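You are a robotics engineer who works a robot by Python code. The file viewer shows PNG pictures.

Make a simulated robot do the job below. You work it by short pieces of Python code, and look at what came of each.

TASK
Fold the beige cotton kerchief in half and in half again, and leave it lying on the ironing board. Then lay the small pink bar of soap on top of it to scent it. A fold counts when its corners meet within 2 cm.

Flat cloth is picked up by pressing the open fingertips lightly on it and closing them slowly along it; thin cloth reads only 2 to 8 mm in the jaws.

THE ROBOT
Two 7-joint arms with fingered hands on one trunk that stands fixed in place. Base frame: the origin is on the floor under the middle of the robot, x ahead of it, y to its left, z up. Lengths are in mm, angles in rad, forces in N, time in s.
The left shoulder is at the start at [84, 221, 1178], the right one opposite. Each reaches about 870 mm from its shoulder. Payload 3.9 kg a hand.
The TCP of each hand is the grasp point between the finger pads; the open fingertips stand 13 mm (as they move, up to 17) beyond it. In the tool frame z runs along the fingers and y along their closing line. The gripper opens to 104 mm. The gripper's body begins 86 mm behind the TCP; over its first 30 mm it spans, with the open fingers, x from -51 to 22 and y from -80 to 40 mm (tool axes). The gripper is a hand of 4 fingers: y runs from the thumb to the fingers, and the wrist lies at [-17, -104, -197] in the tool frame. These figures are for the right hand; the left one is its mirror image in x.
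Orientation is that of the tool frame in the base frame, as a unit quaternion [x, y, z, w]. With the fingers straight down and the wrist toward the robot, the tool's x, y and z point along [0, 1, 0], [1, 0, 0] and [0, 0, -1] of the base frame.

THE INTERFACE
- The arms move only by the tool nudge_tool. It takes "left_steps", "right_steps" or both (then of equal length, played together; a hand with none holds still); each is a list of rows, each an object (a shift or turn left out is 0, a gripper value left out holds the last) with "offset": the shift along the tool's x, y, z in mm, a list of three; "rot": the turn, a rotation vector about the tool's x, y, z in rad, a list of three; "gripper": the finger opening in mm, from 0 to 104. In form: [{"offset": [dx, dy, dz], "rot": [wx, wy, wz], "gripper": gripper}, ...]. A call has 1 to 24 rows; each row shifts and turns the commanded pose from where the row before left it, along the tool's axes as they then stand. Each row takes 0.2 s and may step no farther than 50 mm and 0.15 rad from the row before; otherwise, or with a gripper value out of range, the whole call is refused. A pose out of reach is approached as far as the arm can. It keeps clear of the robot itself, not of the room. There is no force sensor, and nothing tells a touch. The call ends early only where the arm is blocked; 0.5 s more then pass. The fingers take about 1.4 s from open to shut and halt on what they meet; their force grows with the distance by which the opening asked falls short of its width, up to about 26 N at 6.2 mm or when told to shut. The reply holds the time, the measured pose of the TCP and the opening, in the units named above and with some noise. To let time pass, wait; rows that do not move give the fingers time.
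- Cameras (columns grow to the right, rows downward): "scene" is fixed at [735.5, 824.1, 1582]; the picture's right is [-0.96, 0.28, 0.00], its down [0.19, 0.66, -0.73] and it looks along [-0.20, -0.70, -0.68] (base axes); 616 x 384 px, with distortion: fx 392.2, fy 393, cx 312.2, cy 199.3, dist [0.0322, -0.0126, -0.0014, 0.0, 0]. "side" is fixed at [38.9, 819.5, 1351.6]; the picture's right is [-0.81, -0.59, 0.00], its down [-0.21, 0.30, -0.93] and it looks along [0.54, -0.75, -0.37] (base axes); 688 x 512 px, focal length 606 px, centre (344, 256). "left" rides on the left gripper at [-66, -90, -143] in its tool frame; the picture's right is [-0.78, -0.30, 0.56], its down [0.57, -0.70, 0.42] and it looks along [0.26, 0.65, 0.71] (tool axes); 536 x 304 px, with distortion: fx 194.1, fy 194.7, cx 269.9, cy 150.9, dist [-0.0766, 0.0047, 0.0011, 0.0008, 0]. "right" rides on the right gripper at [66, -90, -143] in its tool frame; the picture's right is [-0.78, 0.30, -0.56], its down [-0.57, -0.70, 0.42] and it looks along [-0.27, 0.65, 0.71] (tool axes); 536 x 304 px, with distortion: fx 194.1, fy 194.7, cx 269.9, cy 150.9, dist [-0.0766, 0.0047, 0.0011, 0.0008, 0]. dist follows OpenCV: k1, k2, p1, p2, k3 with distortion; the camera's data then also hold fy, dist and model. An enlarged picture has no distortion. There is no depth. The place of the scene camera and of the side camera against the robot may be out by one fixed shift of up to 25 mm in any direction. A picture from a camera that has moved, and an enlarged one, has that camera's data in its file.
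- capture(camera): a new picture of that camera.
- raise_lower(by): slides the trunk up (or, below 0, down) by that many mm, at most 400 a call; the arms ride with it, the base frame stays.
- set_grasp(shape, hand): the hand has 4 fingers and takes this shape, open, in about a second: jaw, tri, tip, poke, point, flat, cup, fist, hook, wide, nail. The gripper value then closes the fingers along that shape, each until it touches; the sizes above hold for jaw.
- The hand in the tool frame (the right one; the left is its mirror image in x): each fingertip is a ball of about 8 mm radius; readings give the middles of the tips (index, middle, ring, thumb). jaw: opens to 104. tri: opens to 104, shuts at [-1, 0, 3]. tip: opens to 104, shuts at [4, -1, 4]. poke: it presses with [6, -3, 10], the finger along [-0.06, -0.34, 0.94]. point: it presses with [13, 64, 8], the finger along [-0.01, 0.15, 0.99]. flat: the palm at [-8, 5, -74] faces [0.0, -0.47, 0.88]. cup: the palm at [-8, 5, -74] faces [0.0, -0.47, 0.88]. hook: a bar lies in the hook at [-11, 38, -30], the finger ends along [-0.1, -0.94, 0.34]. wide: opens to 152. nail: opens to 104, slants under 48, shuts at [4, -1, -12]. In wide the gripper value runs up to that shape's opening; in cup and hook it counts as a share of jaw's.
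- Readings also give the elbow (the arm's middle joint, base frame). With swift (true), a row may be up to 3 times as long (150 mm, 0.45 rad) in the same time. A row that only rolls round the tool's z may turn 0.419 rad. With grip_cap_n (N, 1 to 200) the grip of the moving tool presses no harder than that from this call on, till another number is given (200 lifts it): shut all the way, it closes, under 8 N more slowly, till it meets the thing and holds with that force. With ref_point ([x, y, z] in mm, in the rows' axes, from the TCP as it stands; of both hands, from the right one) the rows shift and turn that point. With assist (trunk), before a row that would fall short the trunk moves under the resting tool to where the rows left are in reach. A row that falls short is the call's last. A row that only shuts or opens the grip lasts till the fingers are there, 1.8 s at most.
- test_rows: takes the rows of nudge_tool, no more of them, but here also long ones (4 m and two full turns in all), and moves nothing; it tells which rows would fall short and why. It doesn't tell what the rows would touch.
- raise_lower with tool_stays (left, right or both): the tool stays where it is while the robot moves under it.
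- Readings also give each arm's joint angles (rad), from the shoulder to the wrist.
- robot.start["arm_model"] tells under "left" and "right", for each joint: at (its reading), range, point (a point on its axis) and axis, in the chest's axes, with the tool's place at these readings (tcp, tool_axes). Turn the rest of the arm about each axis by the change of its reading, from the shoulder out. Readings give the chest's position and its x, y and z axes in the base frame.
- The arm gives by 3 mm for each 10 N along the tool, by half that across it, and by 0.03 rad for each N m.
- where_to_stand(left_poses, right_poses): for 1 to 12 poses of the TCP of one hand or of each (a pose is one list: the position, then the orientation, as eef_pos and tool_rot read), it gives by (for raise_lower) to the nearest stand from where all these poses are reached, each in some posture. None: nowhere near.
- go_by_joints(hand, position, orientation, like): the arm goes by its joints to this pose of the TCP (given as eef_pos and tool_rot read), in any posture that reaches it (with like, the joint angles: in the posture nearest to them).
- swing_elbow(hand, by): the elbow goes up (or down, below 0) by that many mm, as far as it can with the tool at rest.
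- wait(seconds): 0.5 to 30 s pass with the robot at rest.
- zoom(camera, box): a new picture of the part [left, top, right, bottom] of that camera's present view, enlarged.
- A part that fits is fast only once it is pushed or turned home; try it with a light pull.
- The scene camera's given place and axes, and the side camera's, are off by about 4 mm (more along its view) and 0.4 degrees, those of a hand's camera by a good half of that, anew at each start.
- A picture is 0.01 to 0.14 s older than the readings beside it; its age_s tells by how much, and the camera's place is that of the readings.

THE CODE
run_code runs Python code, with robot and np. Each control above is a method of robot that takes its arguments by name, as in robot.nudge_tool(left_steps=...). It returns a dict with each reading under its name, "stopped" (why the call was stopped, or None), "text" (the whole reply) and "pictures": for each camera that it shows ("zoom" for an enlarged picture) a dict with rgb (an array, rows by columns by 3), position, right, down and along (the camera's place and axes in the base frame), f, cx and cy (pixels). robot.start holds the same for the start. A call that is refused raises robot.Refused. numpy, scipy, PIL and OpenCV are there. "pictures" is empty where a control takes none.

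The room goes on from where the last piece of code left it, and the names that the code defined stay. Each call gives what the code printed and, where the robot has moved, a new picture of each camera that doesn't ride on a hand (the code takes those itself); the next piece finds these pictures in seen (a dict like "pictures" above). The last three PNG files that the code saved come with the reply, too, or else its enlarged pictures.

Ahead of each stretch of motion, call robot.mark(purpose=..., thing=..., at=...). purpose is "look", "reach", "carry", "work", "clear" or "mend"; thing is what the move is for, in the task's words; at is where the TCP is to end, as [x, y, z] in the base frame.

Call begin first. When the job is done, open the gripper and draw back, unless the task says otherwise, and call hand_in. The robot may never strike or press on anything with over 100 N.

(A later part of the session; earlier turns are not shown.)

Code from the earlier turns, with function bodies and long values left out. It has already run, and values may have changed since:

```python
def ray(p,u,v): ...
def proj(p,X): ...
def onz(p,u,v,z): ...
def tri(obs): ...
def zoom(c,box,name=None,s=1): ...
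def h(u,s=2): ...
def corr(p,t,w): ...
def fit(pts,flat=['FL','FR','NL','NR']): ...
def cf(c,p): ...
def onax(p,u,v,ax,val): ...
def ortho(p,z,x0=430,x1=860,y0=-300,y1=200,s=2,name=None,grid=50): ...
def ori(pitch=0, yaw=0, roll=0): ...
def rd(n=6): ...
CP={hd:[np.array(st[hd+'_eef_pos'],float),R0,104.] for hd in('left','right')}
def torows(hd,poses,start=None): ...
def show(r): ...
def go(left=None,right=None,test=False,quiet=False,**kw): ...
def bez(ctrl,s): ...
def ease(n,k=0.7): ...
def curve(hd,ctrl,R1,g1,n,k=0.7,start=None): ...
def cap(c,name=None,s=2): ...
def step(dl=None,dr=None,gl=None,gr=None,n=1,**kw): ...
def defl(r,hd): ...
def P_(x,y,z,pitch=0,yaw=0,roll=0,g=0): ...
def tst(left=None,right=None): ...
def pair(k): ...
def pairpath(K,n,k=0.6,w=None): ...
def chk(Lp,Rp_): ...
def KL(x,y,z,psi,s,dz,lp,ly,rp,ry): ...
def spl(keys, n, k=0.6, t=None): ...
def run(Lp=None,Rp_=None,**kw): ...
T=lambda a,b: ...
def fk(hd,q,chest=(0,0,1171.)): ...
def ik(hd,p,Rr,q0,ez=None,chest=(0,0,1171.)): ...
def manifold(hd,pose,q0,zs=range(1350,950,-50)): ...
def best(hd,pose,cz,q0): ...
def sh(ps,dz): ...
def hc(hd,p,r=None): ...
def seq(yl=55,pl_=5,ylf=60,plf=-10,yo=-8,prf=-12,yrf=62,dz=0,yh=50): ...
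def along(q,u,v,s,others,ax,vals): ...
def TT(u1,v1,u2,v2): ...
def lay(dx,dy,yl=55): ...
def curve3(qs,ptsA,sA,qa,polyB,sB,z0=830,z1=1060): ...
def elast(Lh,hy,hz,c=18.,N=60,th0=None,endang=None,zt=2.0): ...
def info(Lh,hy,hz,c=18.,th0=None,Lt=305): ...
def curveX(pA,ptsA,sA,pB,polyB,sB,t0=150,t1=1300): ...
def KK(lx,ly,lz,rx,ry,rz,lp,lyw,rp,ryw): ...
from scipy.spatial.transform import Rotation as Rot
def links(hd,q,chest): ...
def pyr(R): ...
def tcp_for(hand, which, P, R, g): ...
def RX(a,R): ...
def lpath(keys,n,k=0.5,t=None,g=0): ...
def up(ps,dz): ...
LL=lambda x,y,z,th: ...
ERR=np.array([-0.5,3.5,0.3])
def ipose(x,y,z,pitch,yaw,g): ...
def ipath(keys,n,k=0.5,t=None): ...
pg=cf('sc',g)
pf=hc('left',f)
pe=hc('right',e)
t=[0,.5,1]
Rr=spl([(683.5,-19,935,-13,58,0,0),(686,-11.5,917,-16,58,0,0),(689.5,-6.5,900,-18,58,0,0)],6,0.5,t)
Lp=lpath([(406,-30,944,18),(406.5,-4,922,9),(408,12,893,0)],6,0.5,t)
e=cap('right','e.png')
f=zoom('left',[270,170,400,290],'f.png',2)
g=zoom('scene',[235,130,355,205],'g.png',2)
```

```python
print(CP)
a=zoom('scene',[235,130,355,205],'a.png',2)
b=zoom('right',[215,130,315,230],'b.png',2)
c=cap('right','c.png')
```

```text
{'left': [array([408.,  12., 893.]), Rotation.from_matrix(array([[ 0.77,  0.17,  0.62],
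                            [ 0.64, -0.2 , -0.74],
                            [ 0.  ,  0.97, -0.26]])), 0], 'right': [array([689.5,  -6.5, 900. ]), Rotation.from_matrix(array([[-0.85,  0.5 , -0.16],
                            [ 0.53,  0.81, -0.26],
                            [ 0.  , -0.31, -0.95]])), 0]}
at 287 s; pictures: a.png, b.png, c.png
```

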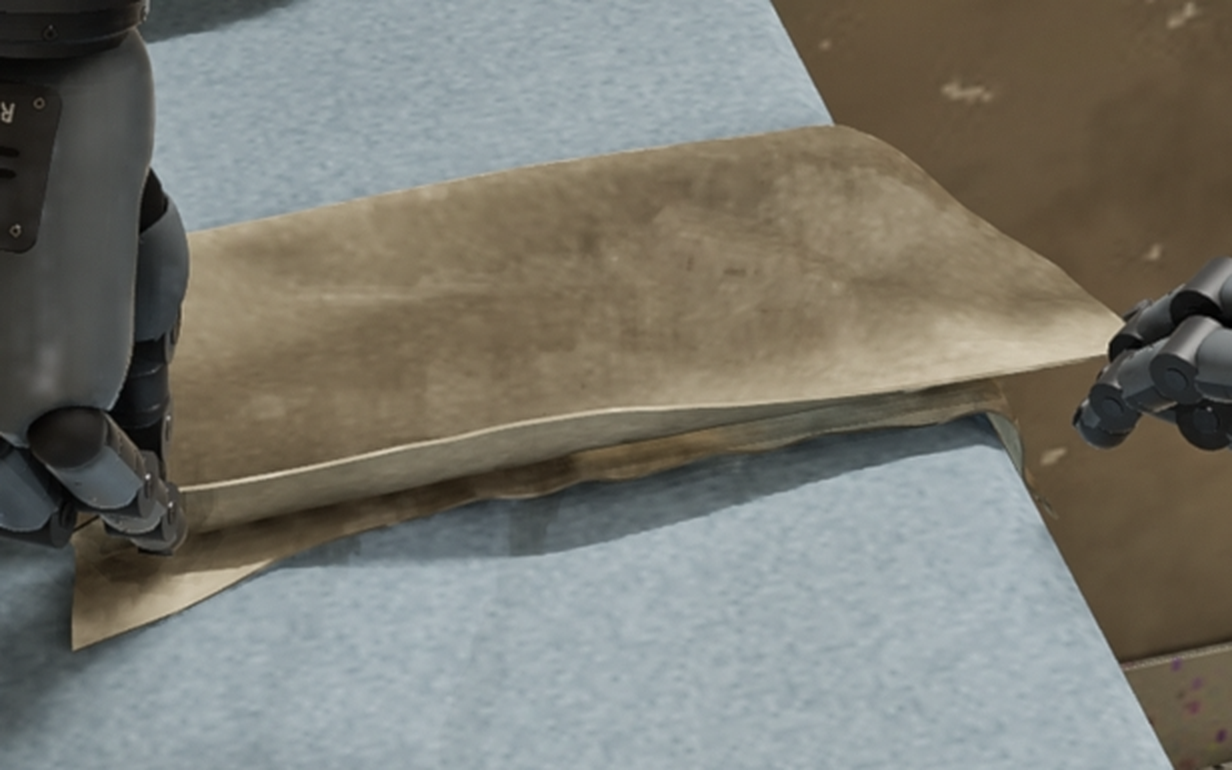

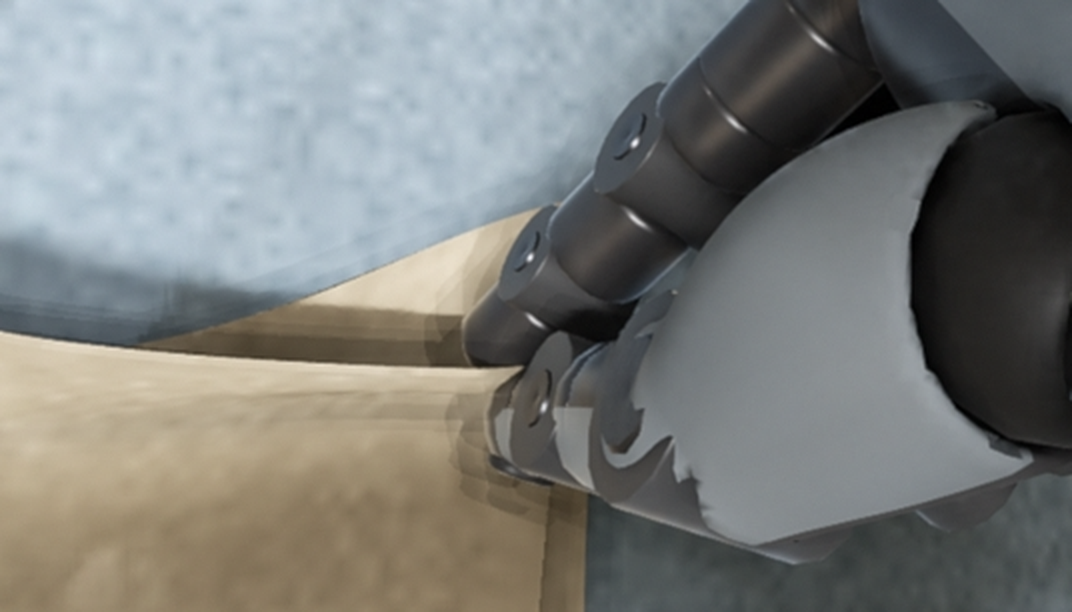

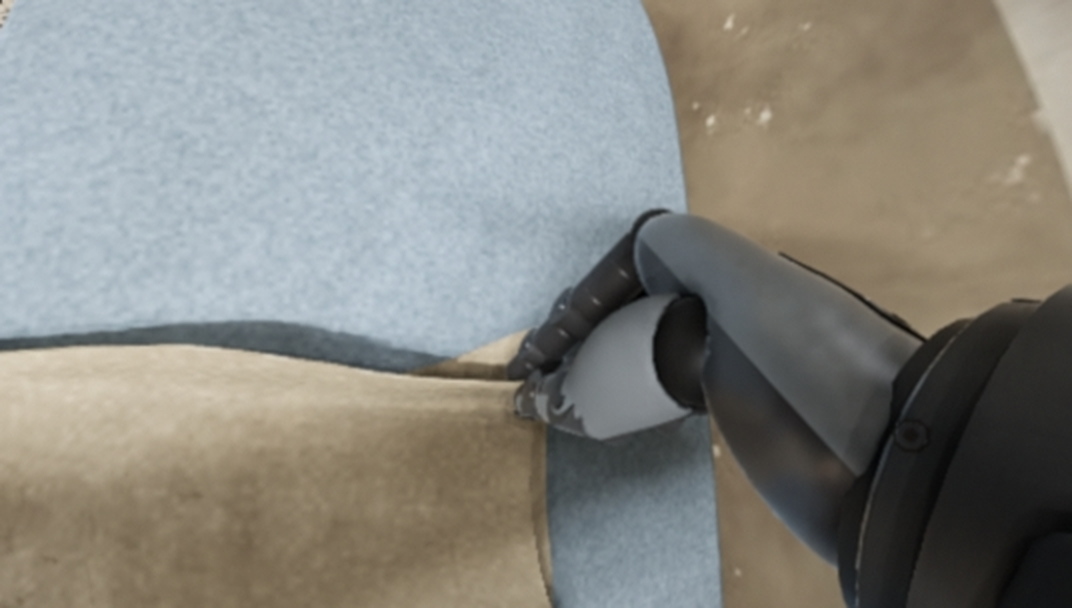

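```python
p1=cap('scene','a.png',2)
p2=cap('side','b.png',1.5)
p3=cap('left','c.png',2)
```

```text
at 287 s; pictures: a.png, b.png, c.png
```

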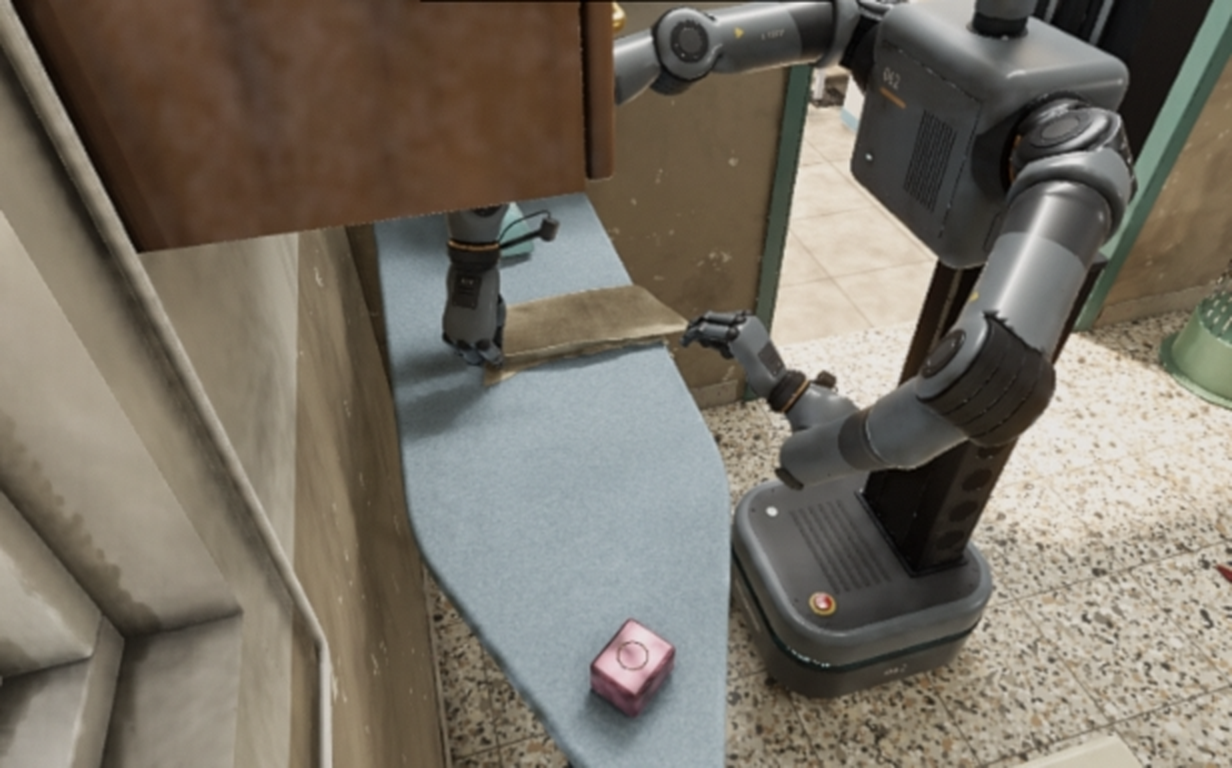

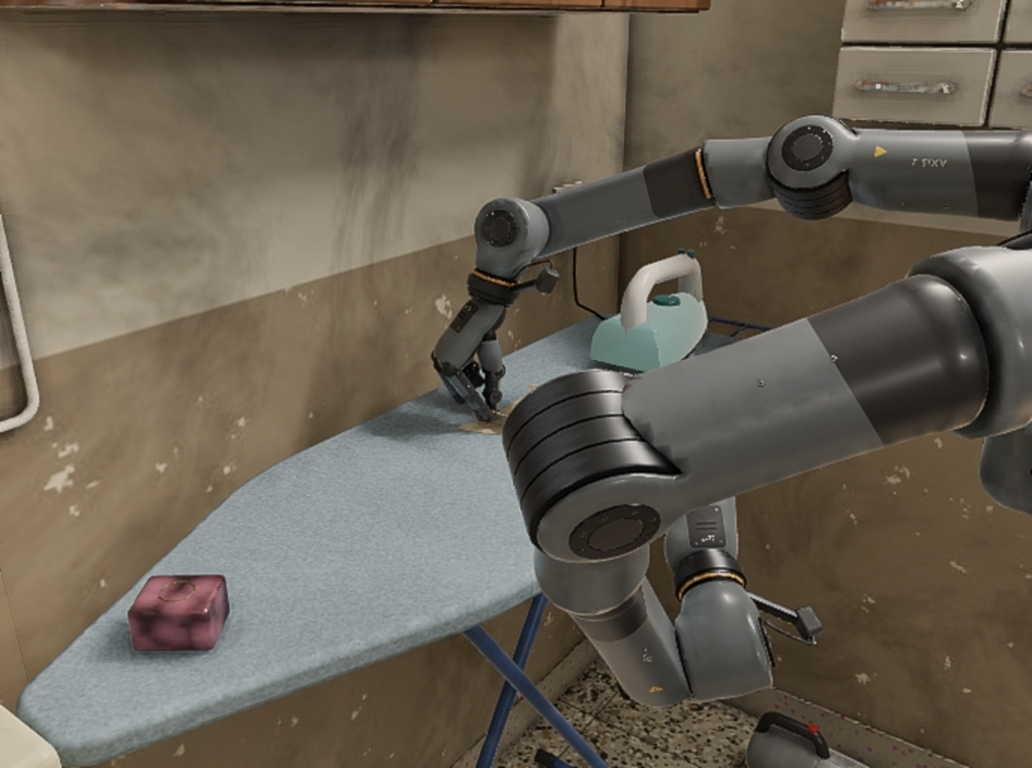

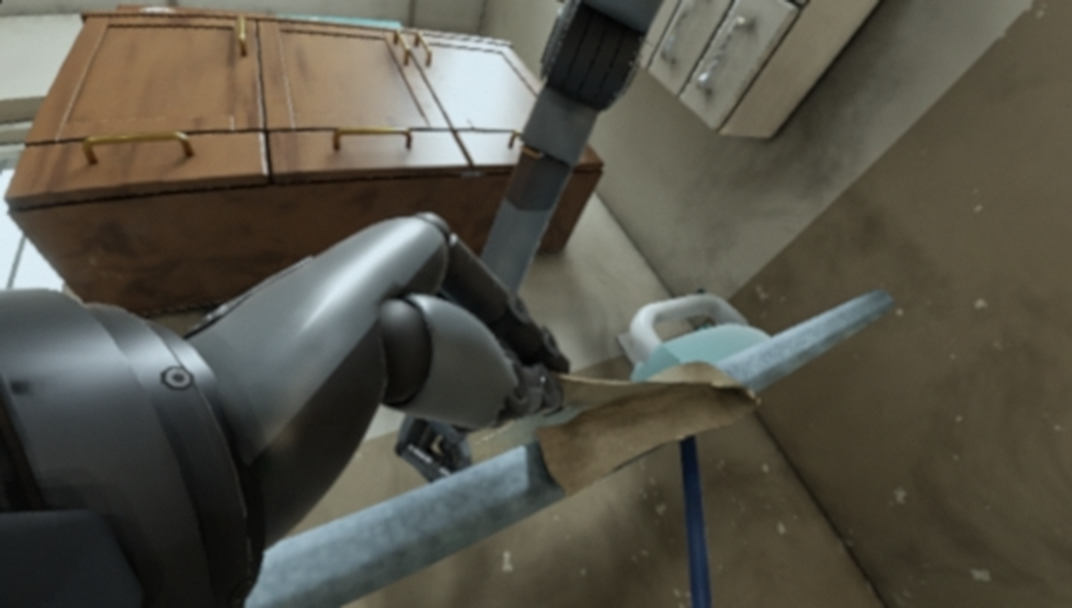

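```python
R=CP['right'][1]; I0=CP['right'][0]+R.apply([4.5,7,3.8])+ERR; print(I0)
ps_=[ipose(*I0,-18,58,g) for g in (4,8,12)]
robot.mark(purpose='clear',thing='beige cotton kerchief',at=[float(x) for x in ps_[-1][0]])
r=run(None,ps_)
a=zoom('scene',[228,160,278,200],'a.png',2)
b=zoom('right',[215,130,315,230],'b.png',2)
c=zoom('side',[280,240,380,320],'c.png',1.5)
```

```text
[688.09   4.03 894.52]
left p [406.8  11.8 894.1] err [-1.2 -0.2  1.1] rot err mrad [ 0.12  1.64 -2.14] gap 0.1 elbow [296.5, 407.9, 1106.7]
   tips [[-6.6, 6.6, 4.6], [11.7, 1.0, 2.9], [28.8, 1.3, 0.3], [2.2, -4.9, 3.3]] tipz [899.29 894.3  895.24 888.51] j [1.06, 0.96, -2.1, 1.81, -1.69, -1.42, 2.78]
right p [686.9  -8.4 902.8] err [-0.29  3.38  0.95] rot err mrad [ 1.72 -3.37 -3.35] gap 15.4 elbow [382.2, -199.2, 1207.5]
   tips [[7.8, 14.9, 3.9], [-10.7, -3.9, -46.0], [-29.9, -6.8, -53.9], [0.5, -16.4, 2.8]] tipz [894.51 947.81 956.25 905.15] j [1.68, 0.34, -2.22, 0.59, -0.42, 0.95, 2.36]
t 287.7 stopped None chest [0.3, 0.6, 1177.2]
at 288 s; pictures: scene, side, a.png, b.png, c.png
```

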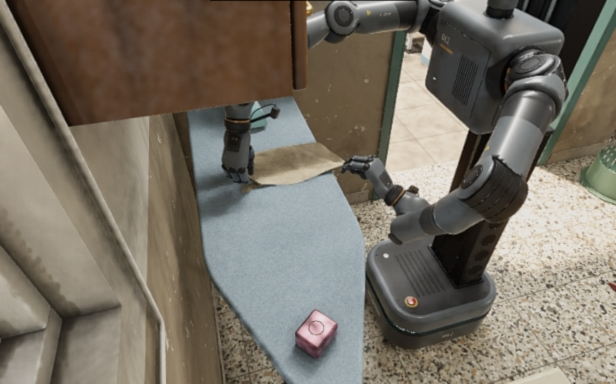

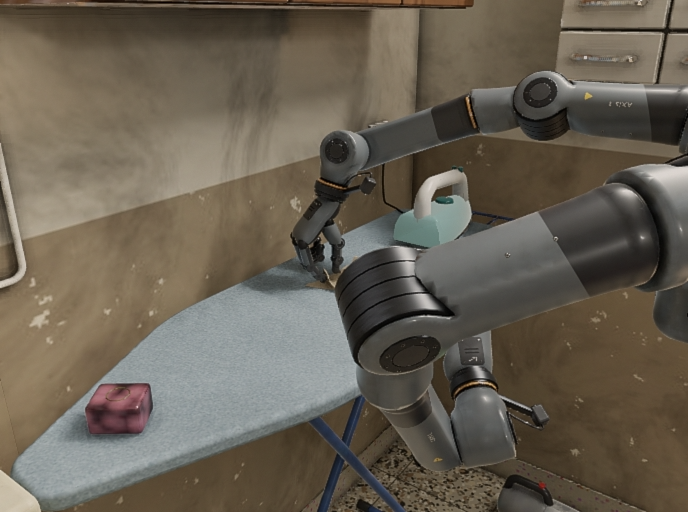

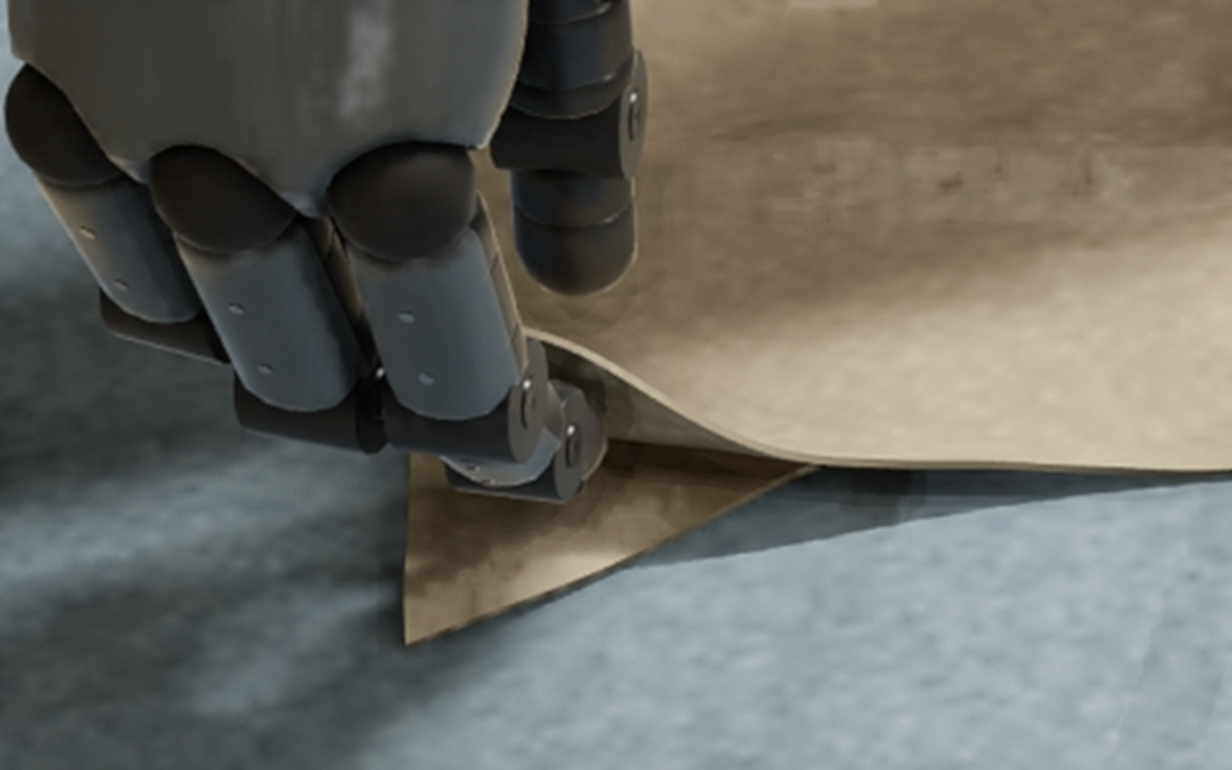

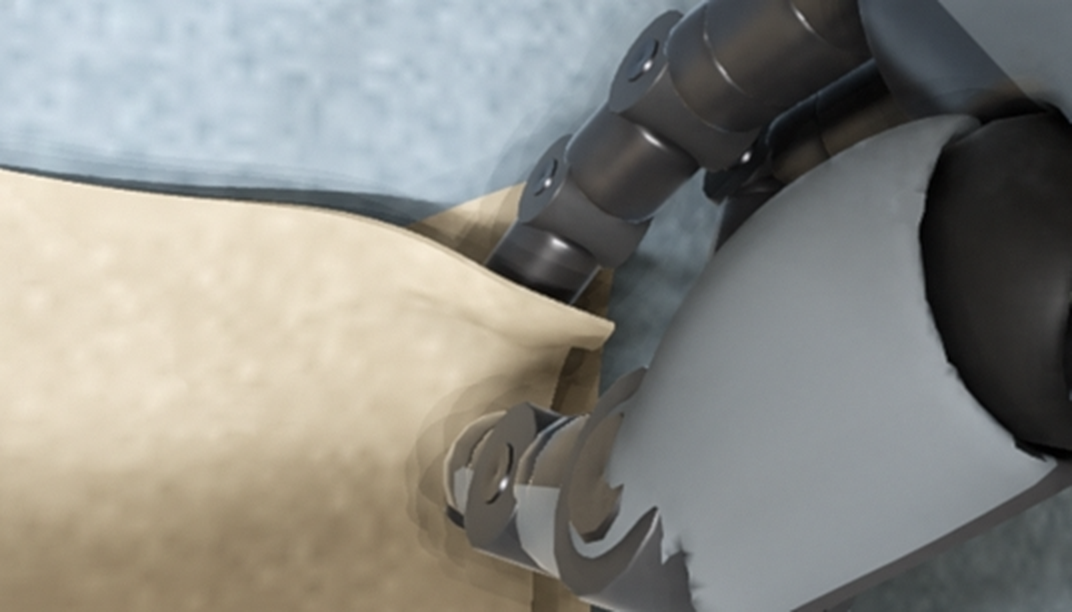

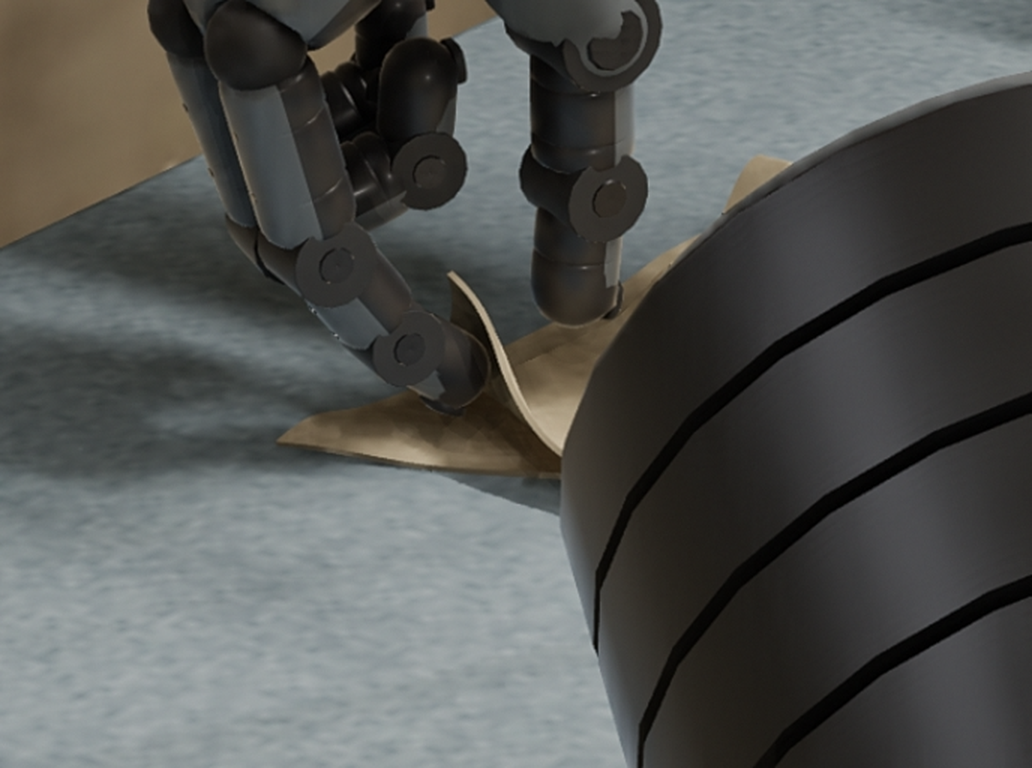

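```python
ps_=ipath([(*I0,-18,58,12),(I0[0]+2,I0[1]+18,I0[2],-17,58,12)],3,0.4)
robot.mark(purpose='clear',thing='beige cotton kerchief',at=[float(x) for x in ps_[-1][0]])
r=run(None,ps_)
a=zoom('scene',[228,160,278,200],'a.png',2)
b=zoom('right',[215,130,315,230],'b.png',2)
c=zoom('side',[280,240,380,320],'c.png',1.5)
```

```text
left p [407.1  12.2 894.2] err [-0.9  0.2  1.2] rot err mrad [ 0.12  1.64 -2.14] gap 0.1 elbow [296.5, 407.9, 1106.7]
   tips [[-6.6, 6.6, 4.6], [11.7, 1.0, 2.9], [28.8, 1.3, 0.3], [2.2, -4.9, 3.3]] tipz [899.39 894.4  895.34 888.61] j [1.07, 0.96, -2.1, 1.81, -1.69, -1.42, 2.78]
right p [687.6   9.8 901.9] err [-1.52  3.7   0.24] rot err mrad [ 0.9   2.21 -0.94] gap 13.7 elbow [382.9, -188.2, 1197.1]
   tips [[7.8, 12.2, 4.1], [-10.7, -3.9, -46.0], [-29.9, -6.8, -53.9], [0.0, -14.9, 2.7]] tipz [894.43 947.   955.36 903.68] j [1.66, 0.29, -2.22, 0.53, -0.4, 0.96, 2.36]
t 288.8 stopped None chest [0.4, 0.8, 1177.2]
at 289 s; pictures: scene, side, a.png, b.png, c.png
```

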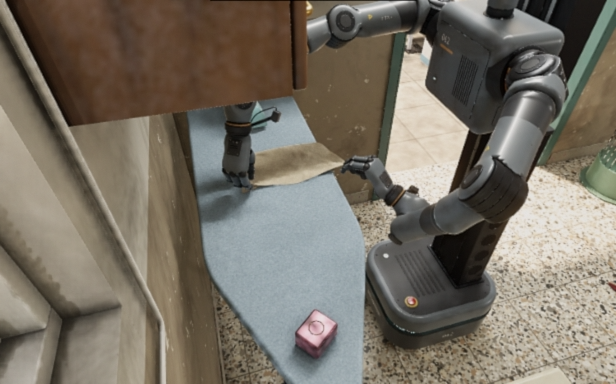

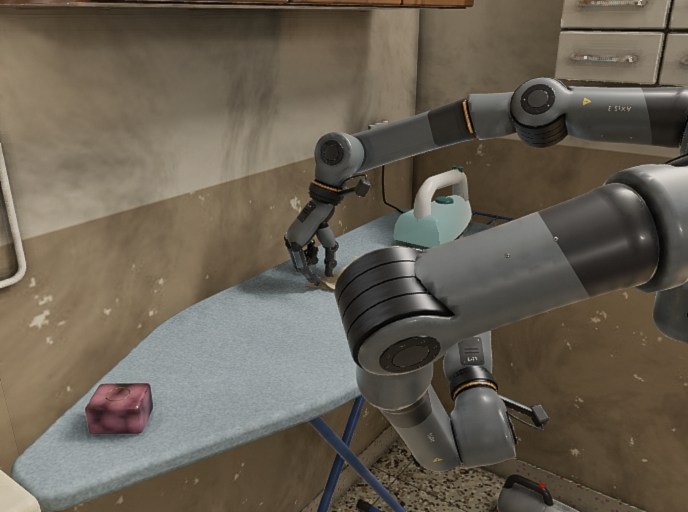

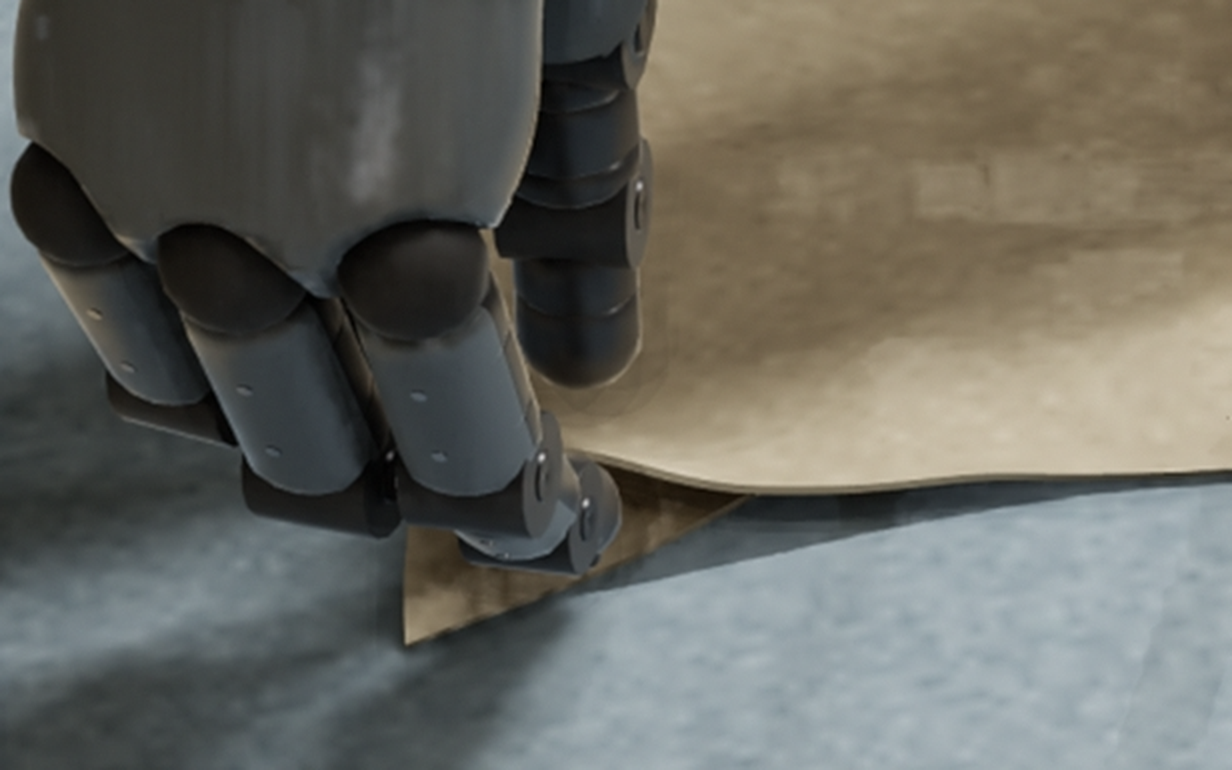

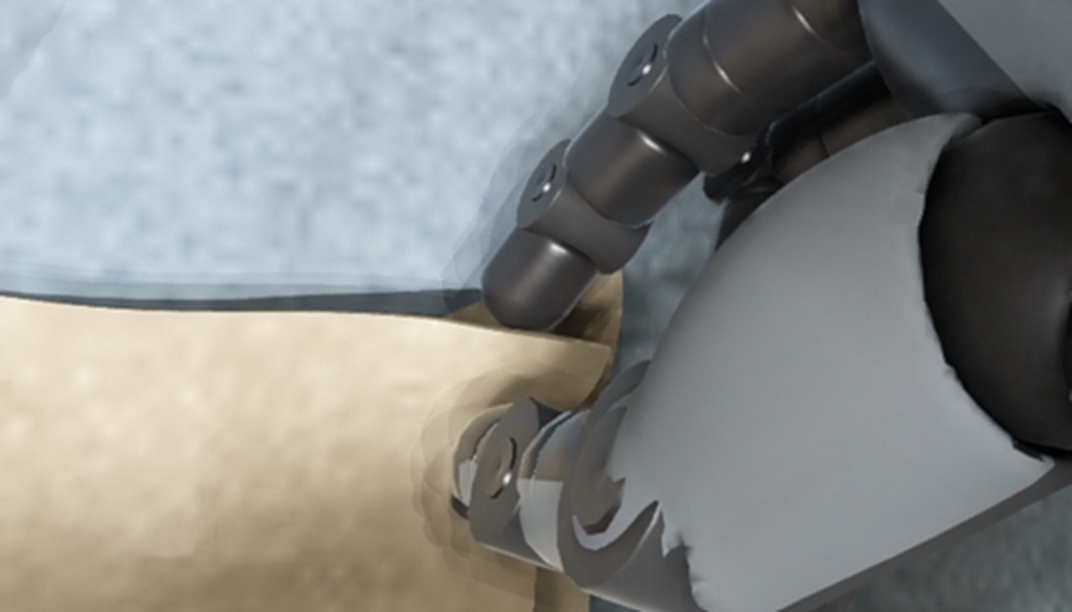

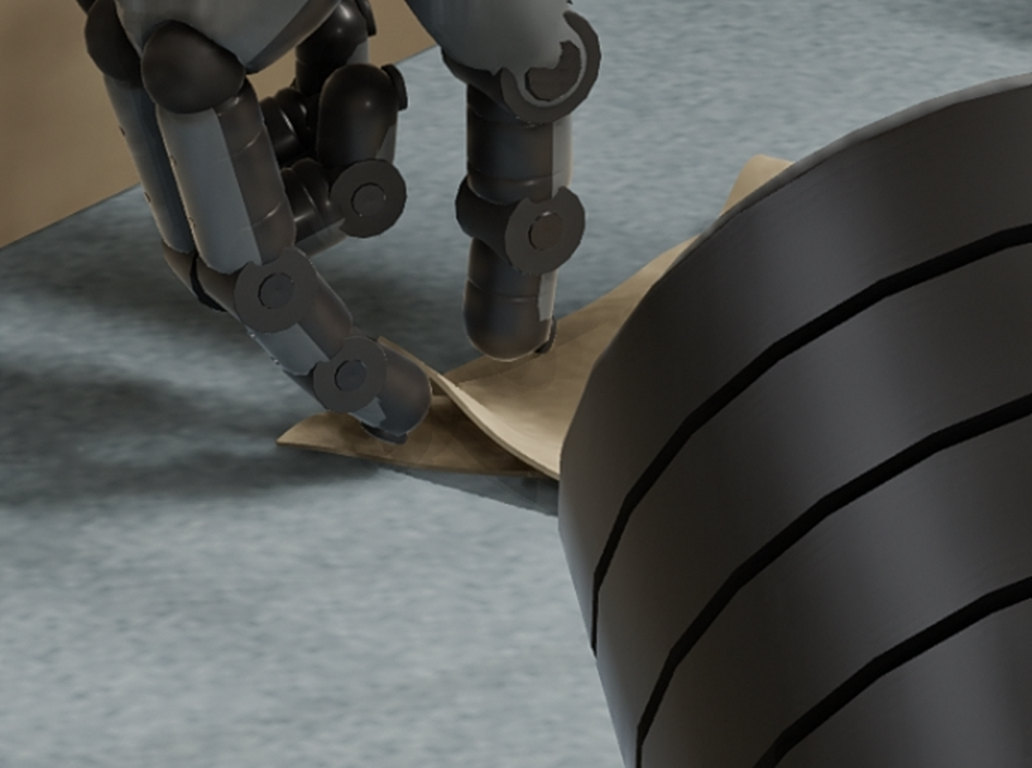

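```python
I1=np.array([I0[0]+2,I0[1]+18,I0[2]])
ps_=ipath([(*I1,-17,58,12),(I1[0]-1,I1[1]+12,I1[2]+1,-15,58,12),(I1[0]-5,I1[1]+19,I1[2]+12,-12,57,12),(I1[0]-25,I1[1]+15,I1[2]+60,0,50,12)],7,0.5,t=[0,1.2,2.2,4])
robot.mark(purpose='clear',thing='beige cotton kerchief',at=[float(x) for x in ps_[-1][0]])
r=run(None,ps_)
ps=zoom('scene',[228,160,278,200],'a.png',1.5)
b=zoom('right',[195,130,315,250],'b.png',2)
pa=zoom('side',[280,240,380,320],'c.png',1.5)
```

```text
left p [407.   11.9 894.3] err [-1.  -0.1  1.3] rot err mrad [-1.5   1.45 -5.19] gap 0.1 elbow [296.5, 407.9, 1106.7]
   tips [[-6.6, 6.6, 4.6], [11.7, 1.0, 2.9], [28.8, 1.3, 0.3], [2.2, -4.9, 3.3]] tipz [899.5  894.49 895.42 888.71] j [1.07, 0.96, -2.1, 1.82, -1.69, -1.42, 2.78]
right p [659.1  23.8 958.9] err [-2.22  3.66  0.88] rot err mrad [-3.93 -4.95 -4.19] gap 13.7 elbow [363.5, -273.3, 1286.8]
   tips [[7.8, 12.2, 4.1], [-10.7, -3.9, -46.0], [-29.9, -6.8, -53.9], [0.0, -14.9, 2.7]] tipz [ 954.75 1004.97 1012.99  956.2 ] j [1.85, 0.67, -2.13, 1.22, -0.55, 0.47, 2.61]
t 290.7 stopped None chest [0.4, -1.6, 1175.5]
at 291 s; pictures: scene, side, a.png, b.png, c.png
```

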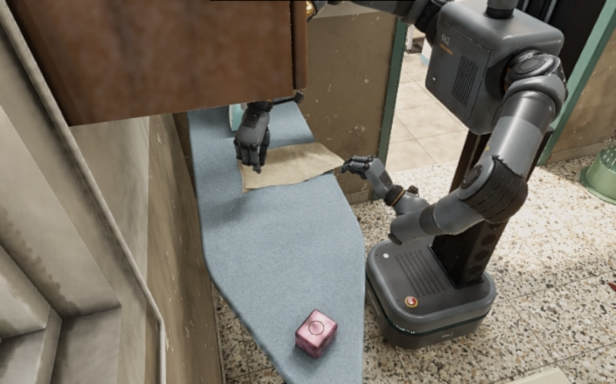

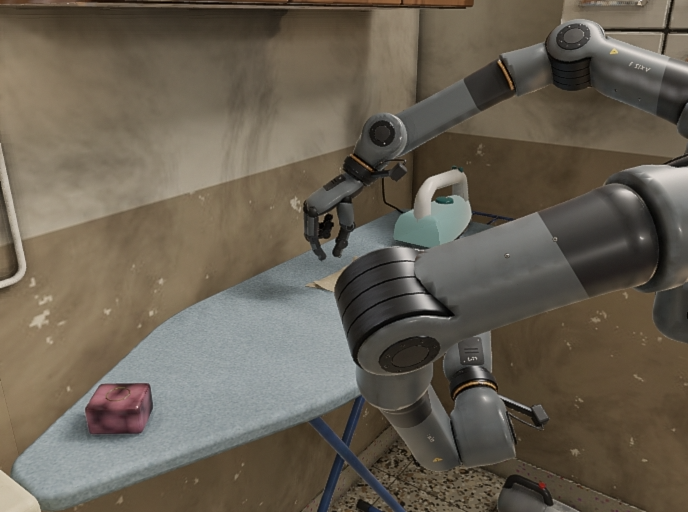

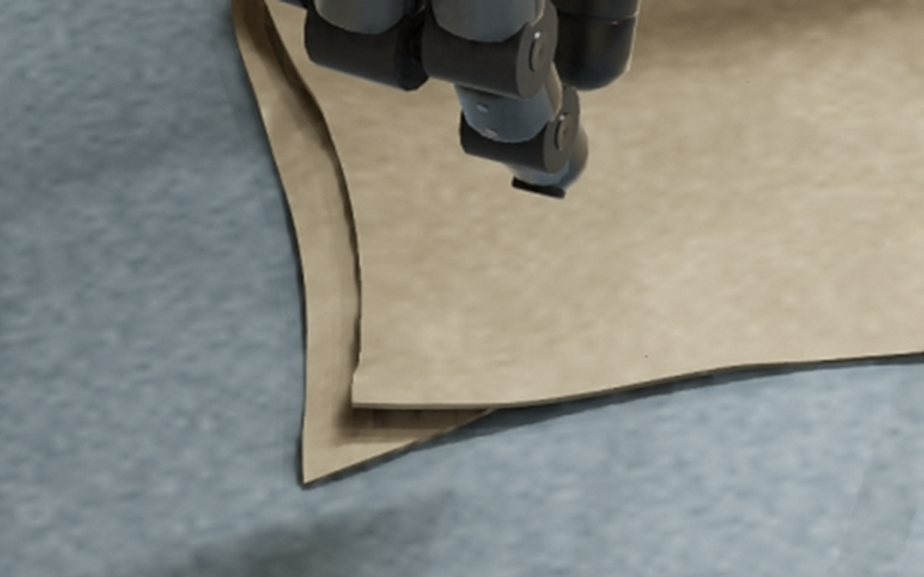

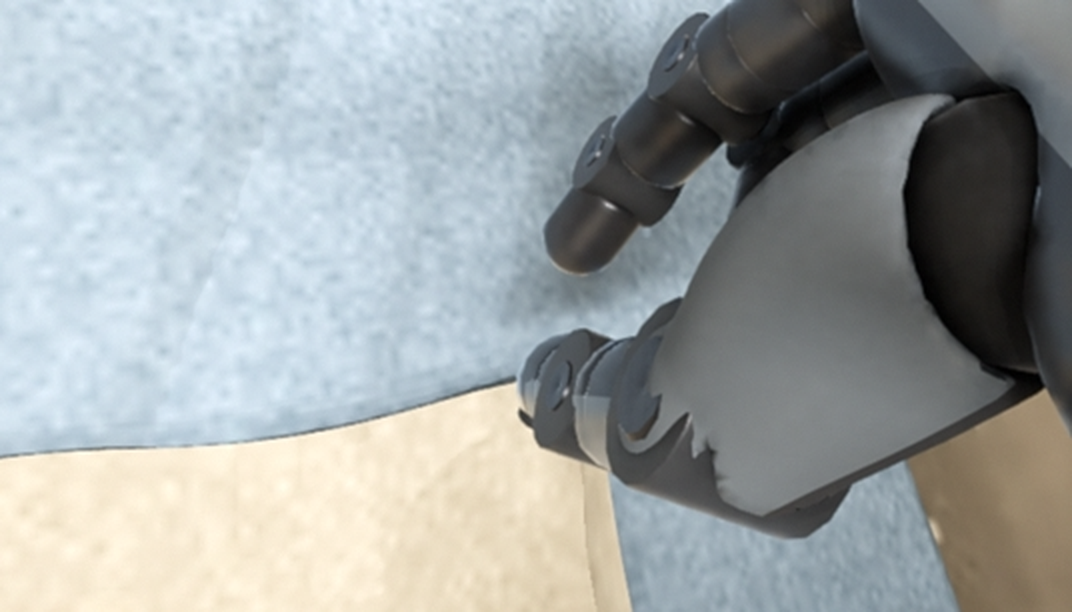

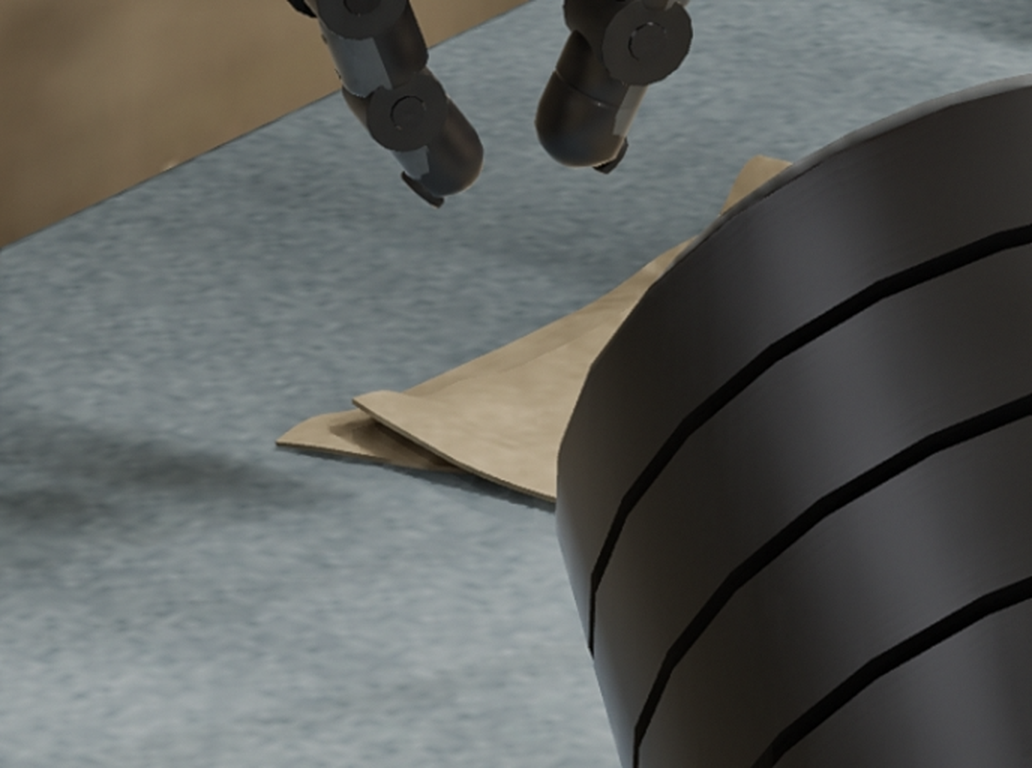

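```python
pa=cf('sd',pa);ps=cf('sc',ps)
Bf=TT(276,442,304,485);Tf=TT(353,402,353,405);print(Bf,Tf)
ps2=cf('sc',zoom('scene',[235,130,355,205],'a.png',2))
pl=zoom('left',[250,160,400,290],'b.png',2)
pr=cap('right','c.png',2)
```

```text
(array([709.72,  31.82, 882.29]), [0.6, 0.6]) (array([698.2 ,  21.99, 890.33]), [0.4, 0.4])
at 291 s; pictures: a.png, b.png, c.png
```

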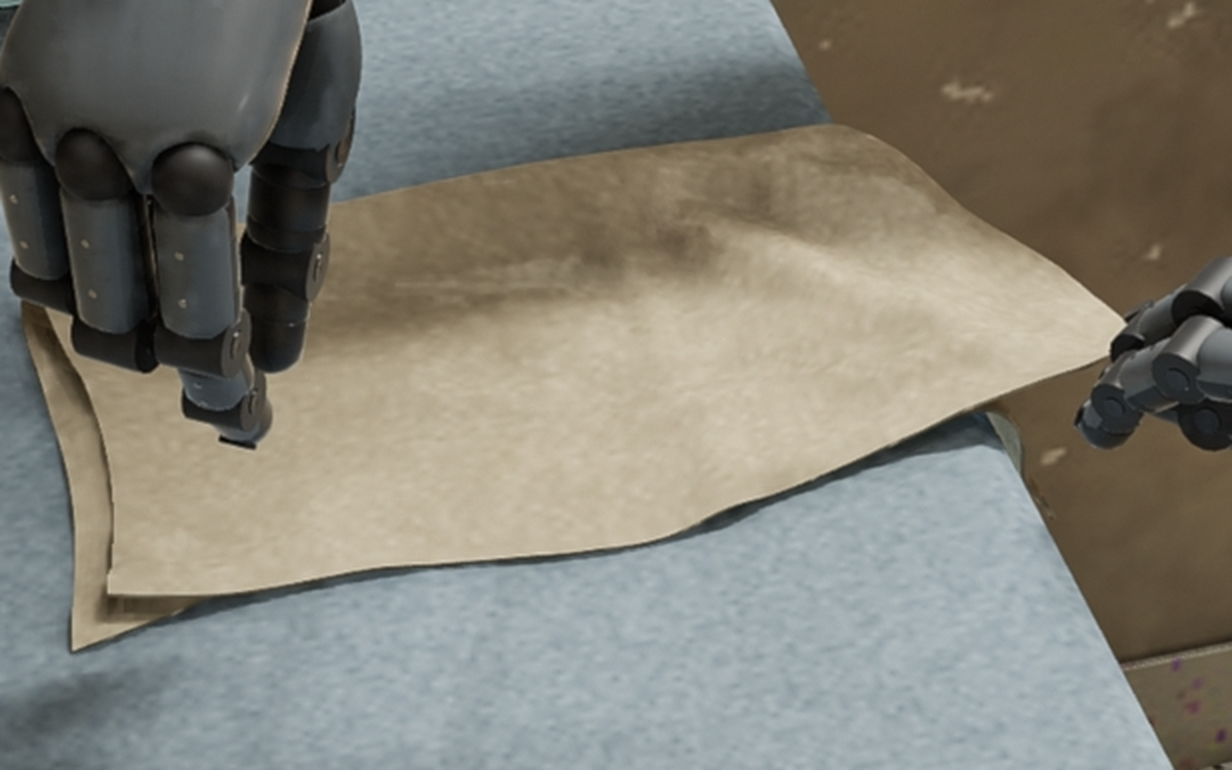

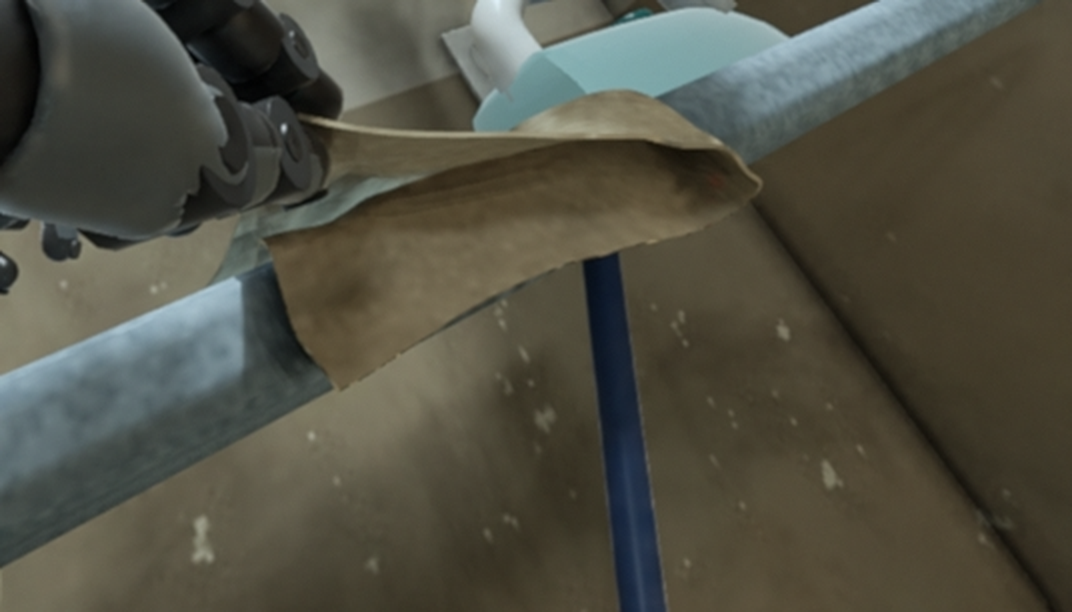

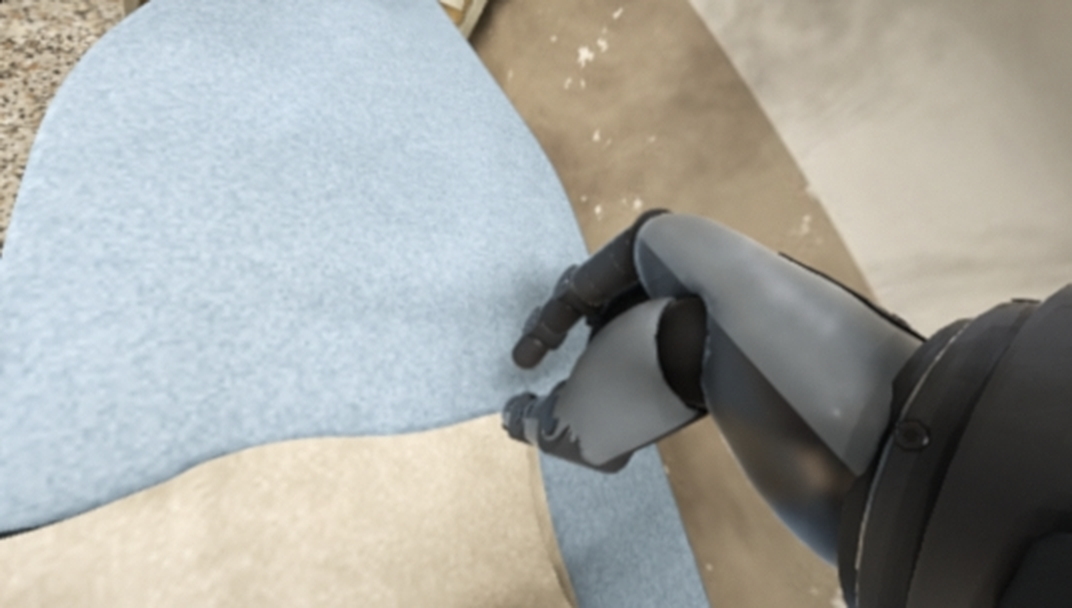

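```python
def RY(th,R): return Rot.from_euler('y',th,degrees=True)*R
def tipc(hand,which,g):
    sx=-1 if hand=='left' else 1
    return np.array({'thumb':(0,-(g/2+8.5),2.9),'index':(sx*(4.5+0.07*g),g/2+7,3.8)}[which])
def tp(hand,which,P,R,g): return (np.array(P,float)-R.apply(tipc(hand,which,g)),R,float(g))
for yr in (15,20,25):
  for yl in (-25,):
    GR=ori(75,yr);GL=ori(75,yl)
    Rp=[(np.array([560,-60,1000.]),ori(25,38),30),(np.array([430,-120,980.]),ori(48,28),60),(np.array([372,-135,920.]),ori(66,yr),60),(np.array([385,-130,868.]),GR,60),tp('right','thumb',(441,-112,836),GR,60),(np.array([425,-114,888.]),GR,0)]
    Lp=[CP['left']]*2+[(np.array([370,30,880.]),ori(75,-40),60),(np.array([385,15,866.]),GL,60),tp('left','thumb',(441,-4,836),GL,60),(np.array([425,-2,888.]),GL,0)]
    for x,z,th in[(458,935,30),(497,985,50),(554,1005,70),(596,976,85),(634,943,95),(672,904,97),(715,903,92)]:
        dy=12*(x-425)/250
        Lp.append((np.array([x,-2+dy,z]),RY(th,GL),0));Rp.append((np.array([x-3,-114+dy,z]),RY(th,GR),0))
    print(yr,yl);go(Lp,Rp,test=True)
print([(j['range']) for j in robot.start['arm_model']['right']['joints']] if 'joints' in robot.start['arm_model']['right'] else robot.start['arm_model']['right'].keys())
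```

```text
15 -25
every row is in reach
left fingertips at the last pose, as now bent (base frame): [[720.0, 4.0, 900.0], [714.0, 22.0, 895.0], [715.0, 39.0, 890.0], [708.0, 14.0, 900.0]]
right fingertips at the last pose, as now bent (base frame): [[722.0, -87.0, 899.0], [721.0, -119.0, 945.0], [720.0, -139.0, 949.0], [696.0, -97.0, 906.0]]
20 -25
every row is in reach
left fingertips at the last pose, as now bent (base frame): [[720.0, 4.0, 900.0], [714.0, 22.0, 895.0], [715.0, 39.0, 890.0], [708.0, 14.0, 900.0]]
right fingertips at the last pose, as now bent (base frame): [[723.0, -86.0, 900.0], [720.0, -122.0, 943.0], [720.0, -143.0, 945.0], [696.0, -97.0, 906.0]]
25 -25
every row is in reach
left fingertips at the last pose, as now bent (base frame): [[720.0, 4.0, 900.0], [714.0, 22.0, 895.0], [715.0, 39.0, 890.0], [708.0, 14.0, 900.0]]
right fingertips at the last pose, as now bent (base frame): [[723.0, -86.0, 901.0], [720.0, -126.0, 941.0], [720.0, -146.0, 941.0], [696.0, -97.0, 906.0]]
dict_keys(['at', 'range', 'point', 'axis', 'slides', 'tcp', 'tool_axes'])
at 291 s; pictures: scene, side
```

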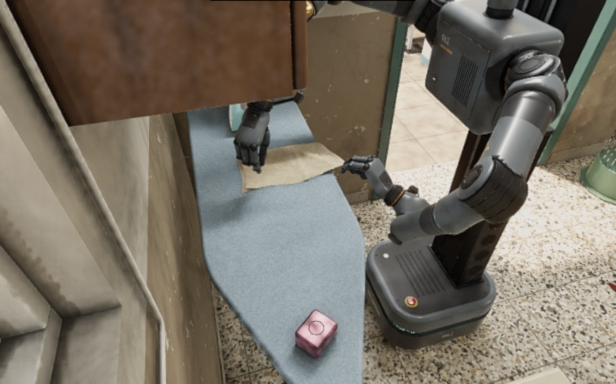

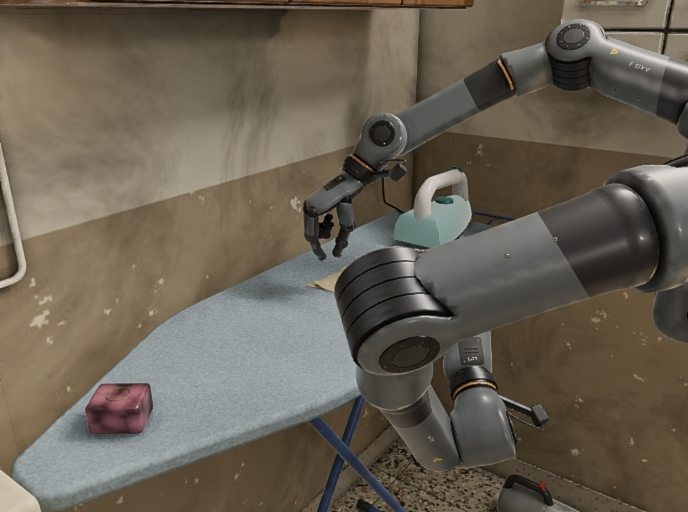

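```python
p0=CP['right'][0]
Rp=spl([(*p0,0,50,0,12),(560,-55,995,25,38,0,30),(440,-118,980,47,28,0,55),(378,-135,925,65,21,0,60),(385,-132,868,75,20,0,60)],17,0.5,t=[0,1,2.1,3.1,3.9])
robot.mark(purpose='reach',thing='beige cotton kerchief',at=[385,-132,868])
r=run(None,Rp)
pr=zoom('right',[150,130,330,290],'a.png',2)
pl=zoom('left',[250,160,400,290],'b.png',2)
ps=zoom('scene',[290,125,370,195],'c.png',1.5)
```

```text
left p [406.8  10.3 893.8] err [-1.2 -1.7  0.8] rot err mrad [ 1.68  0.91 -4.17] gap 0.1 elbow [295.1, 406.2, 1107.2]
   tips [[-6.6, 6.6, 4.6], [11.7, 1.0, 2.9], [28.8, 1.3, 0.3], [2.2, -4.9, 3.3]] tipz [898.97 894.01 894.99 888.21] j [1.07, 0.96, -2.1, 1.82, -1.69, -1.41, 2.77]
right p [522.6 -70.6 995. ] err [137.6  61.4 127. ] rot err mrad [-352.83  678.84  254.1 ] gap 49.4 elbow [235.5, -443.2, 1299.8]
   tips [[10.2, 31.9, 3.8], [-10.7, -3.9, -46.0], [-29.9, -6.8, -53.9], [0.2, -34.5, 2.5]] tipz [1008.34 1032.26 1037.46  974.95] j [1.91, 1.39, -2.36, 2.24, -0.69, -0.5, 2.47]
t 293.5 stopped stopped in row 8 (right hand): the arm was blocked; the commanded pose is now the measured one chest [-0.5, 0.7, 1175.0]
time_s: 293.5
left_eef_pos: [406.8, 10.3, 893.8]
left_tool_rot: [0.747, 0.27, 0.207, 0.572]
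left_finger_gap: 0.1
left_shape: jaw
left_fingertips: [[-6.6, 6.6, 4.6], [11.7, 1.0, 2.9], [28.8, 1.3, 0.3], [2.2, -4.9, 3.3]]
left_joint angles: [1.07, 0.962, -2.103, 1.824, -1.689, -1.414, 2.773]
left_elbow: [295.1, 406.2, 1107.2]
right_eef_pos: [522.6, -70.6, 995.0]
right_tool_rot: [0.443, 0.855, 0.24, 0.123]
right_finger_gap: 49.4
right_shape: tip
right_fingertips: [[10.2, 31.9, 3.8], [-10.7, -3.9, -46.0], [-29.9, -6.8, -53.9], [0.2, -34.5, 2.5]]
right_joint angles: [1.909, 1.391, -2.361, 2.244, -0.689, -0.504, 2.471]
right_elbow: [235.5, -443.2, 1299.8]
right joints allow a turn about the tool's z of: [1.92, -0.175]
trunk travel left (down, up): [-628.0, 312.0]
chest position: [-0.5, 0.7, 1175.0]
chest axes: [[1.0, -0.0027, 0.0], [0.0027, 1.0, 0.0002], [0.0, -0.0002, 1.0]]
stopped in row 8 (right hand): the arm was blocked; the commanded pose is now the measured one
at 294 s; pictures: scene, side, a.png, b.png, c.png
```

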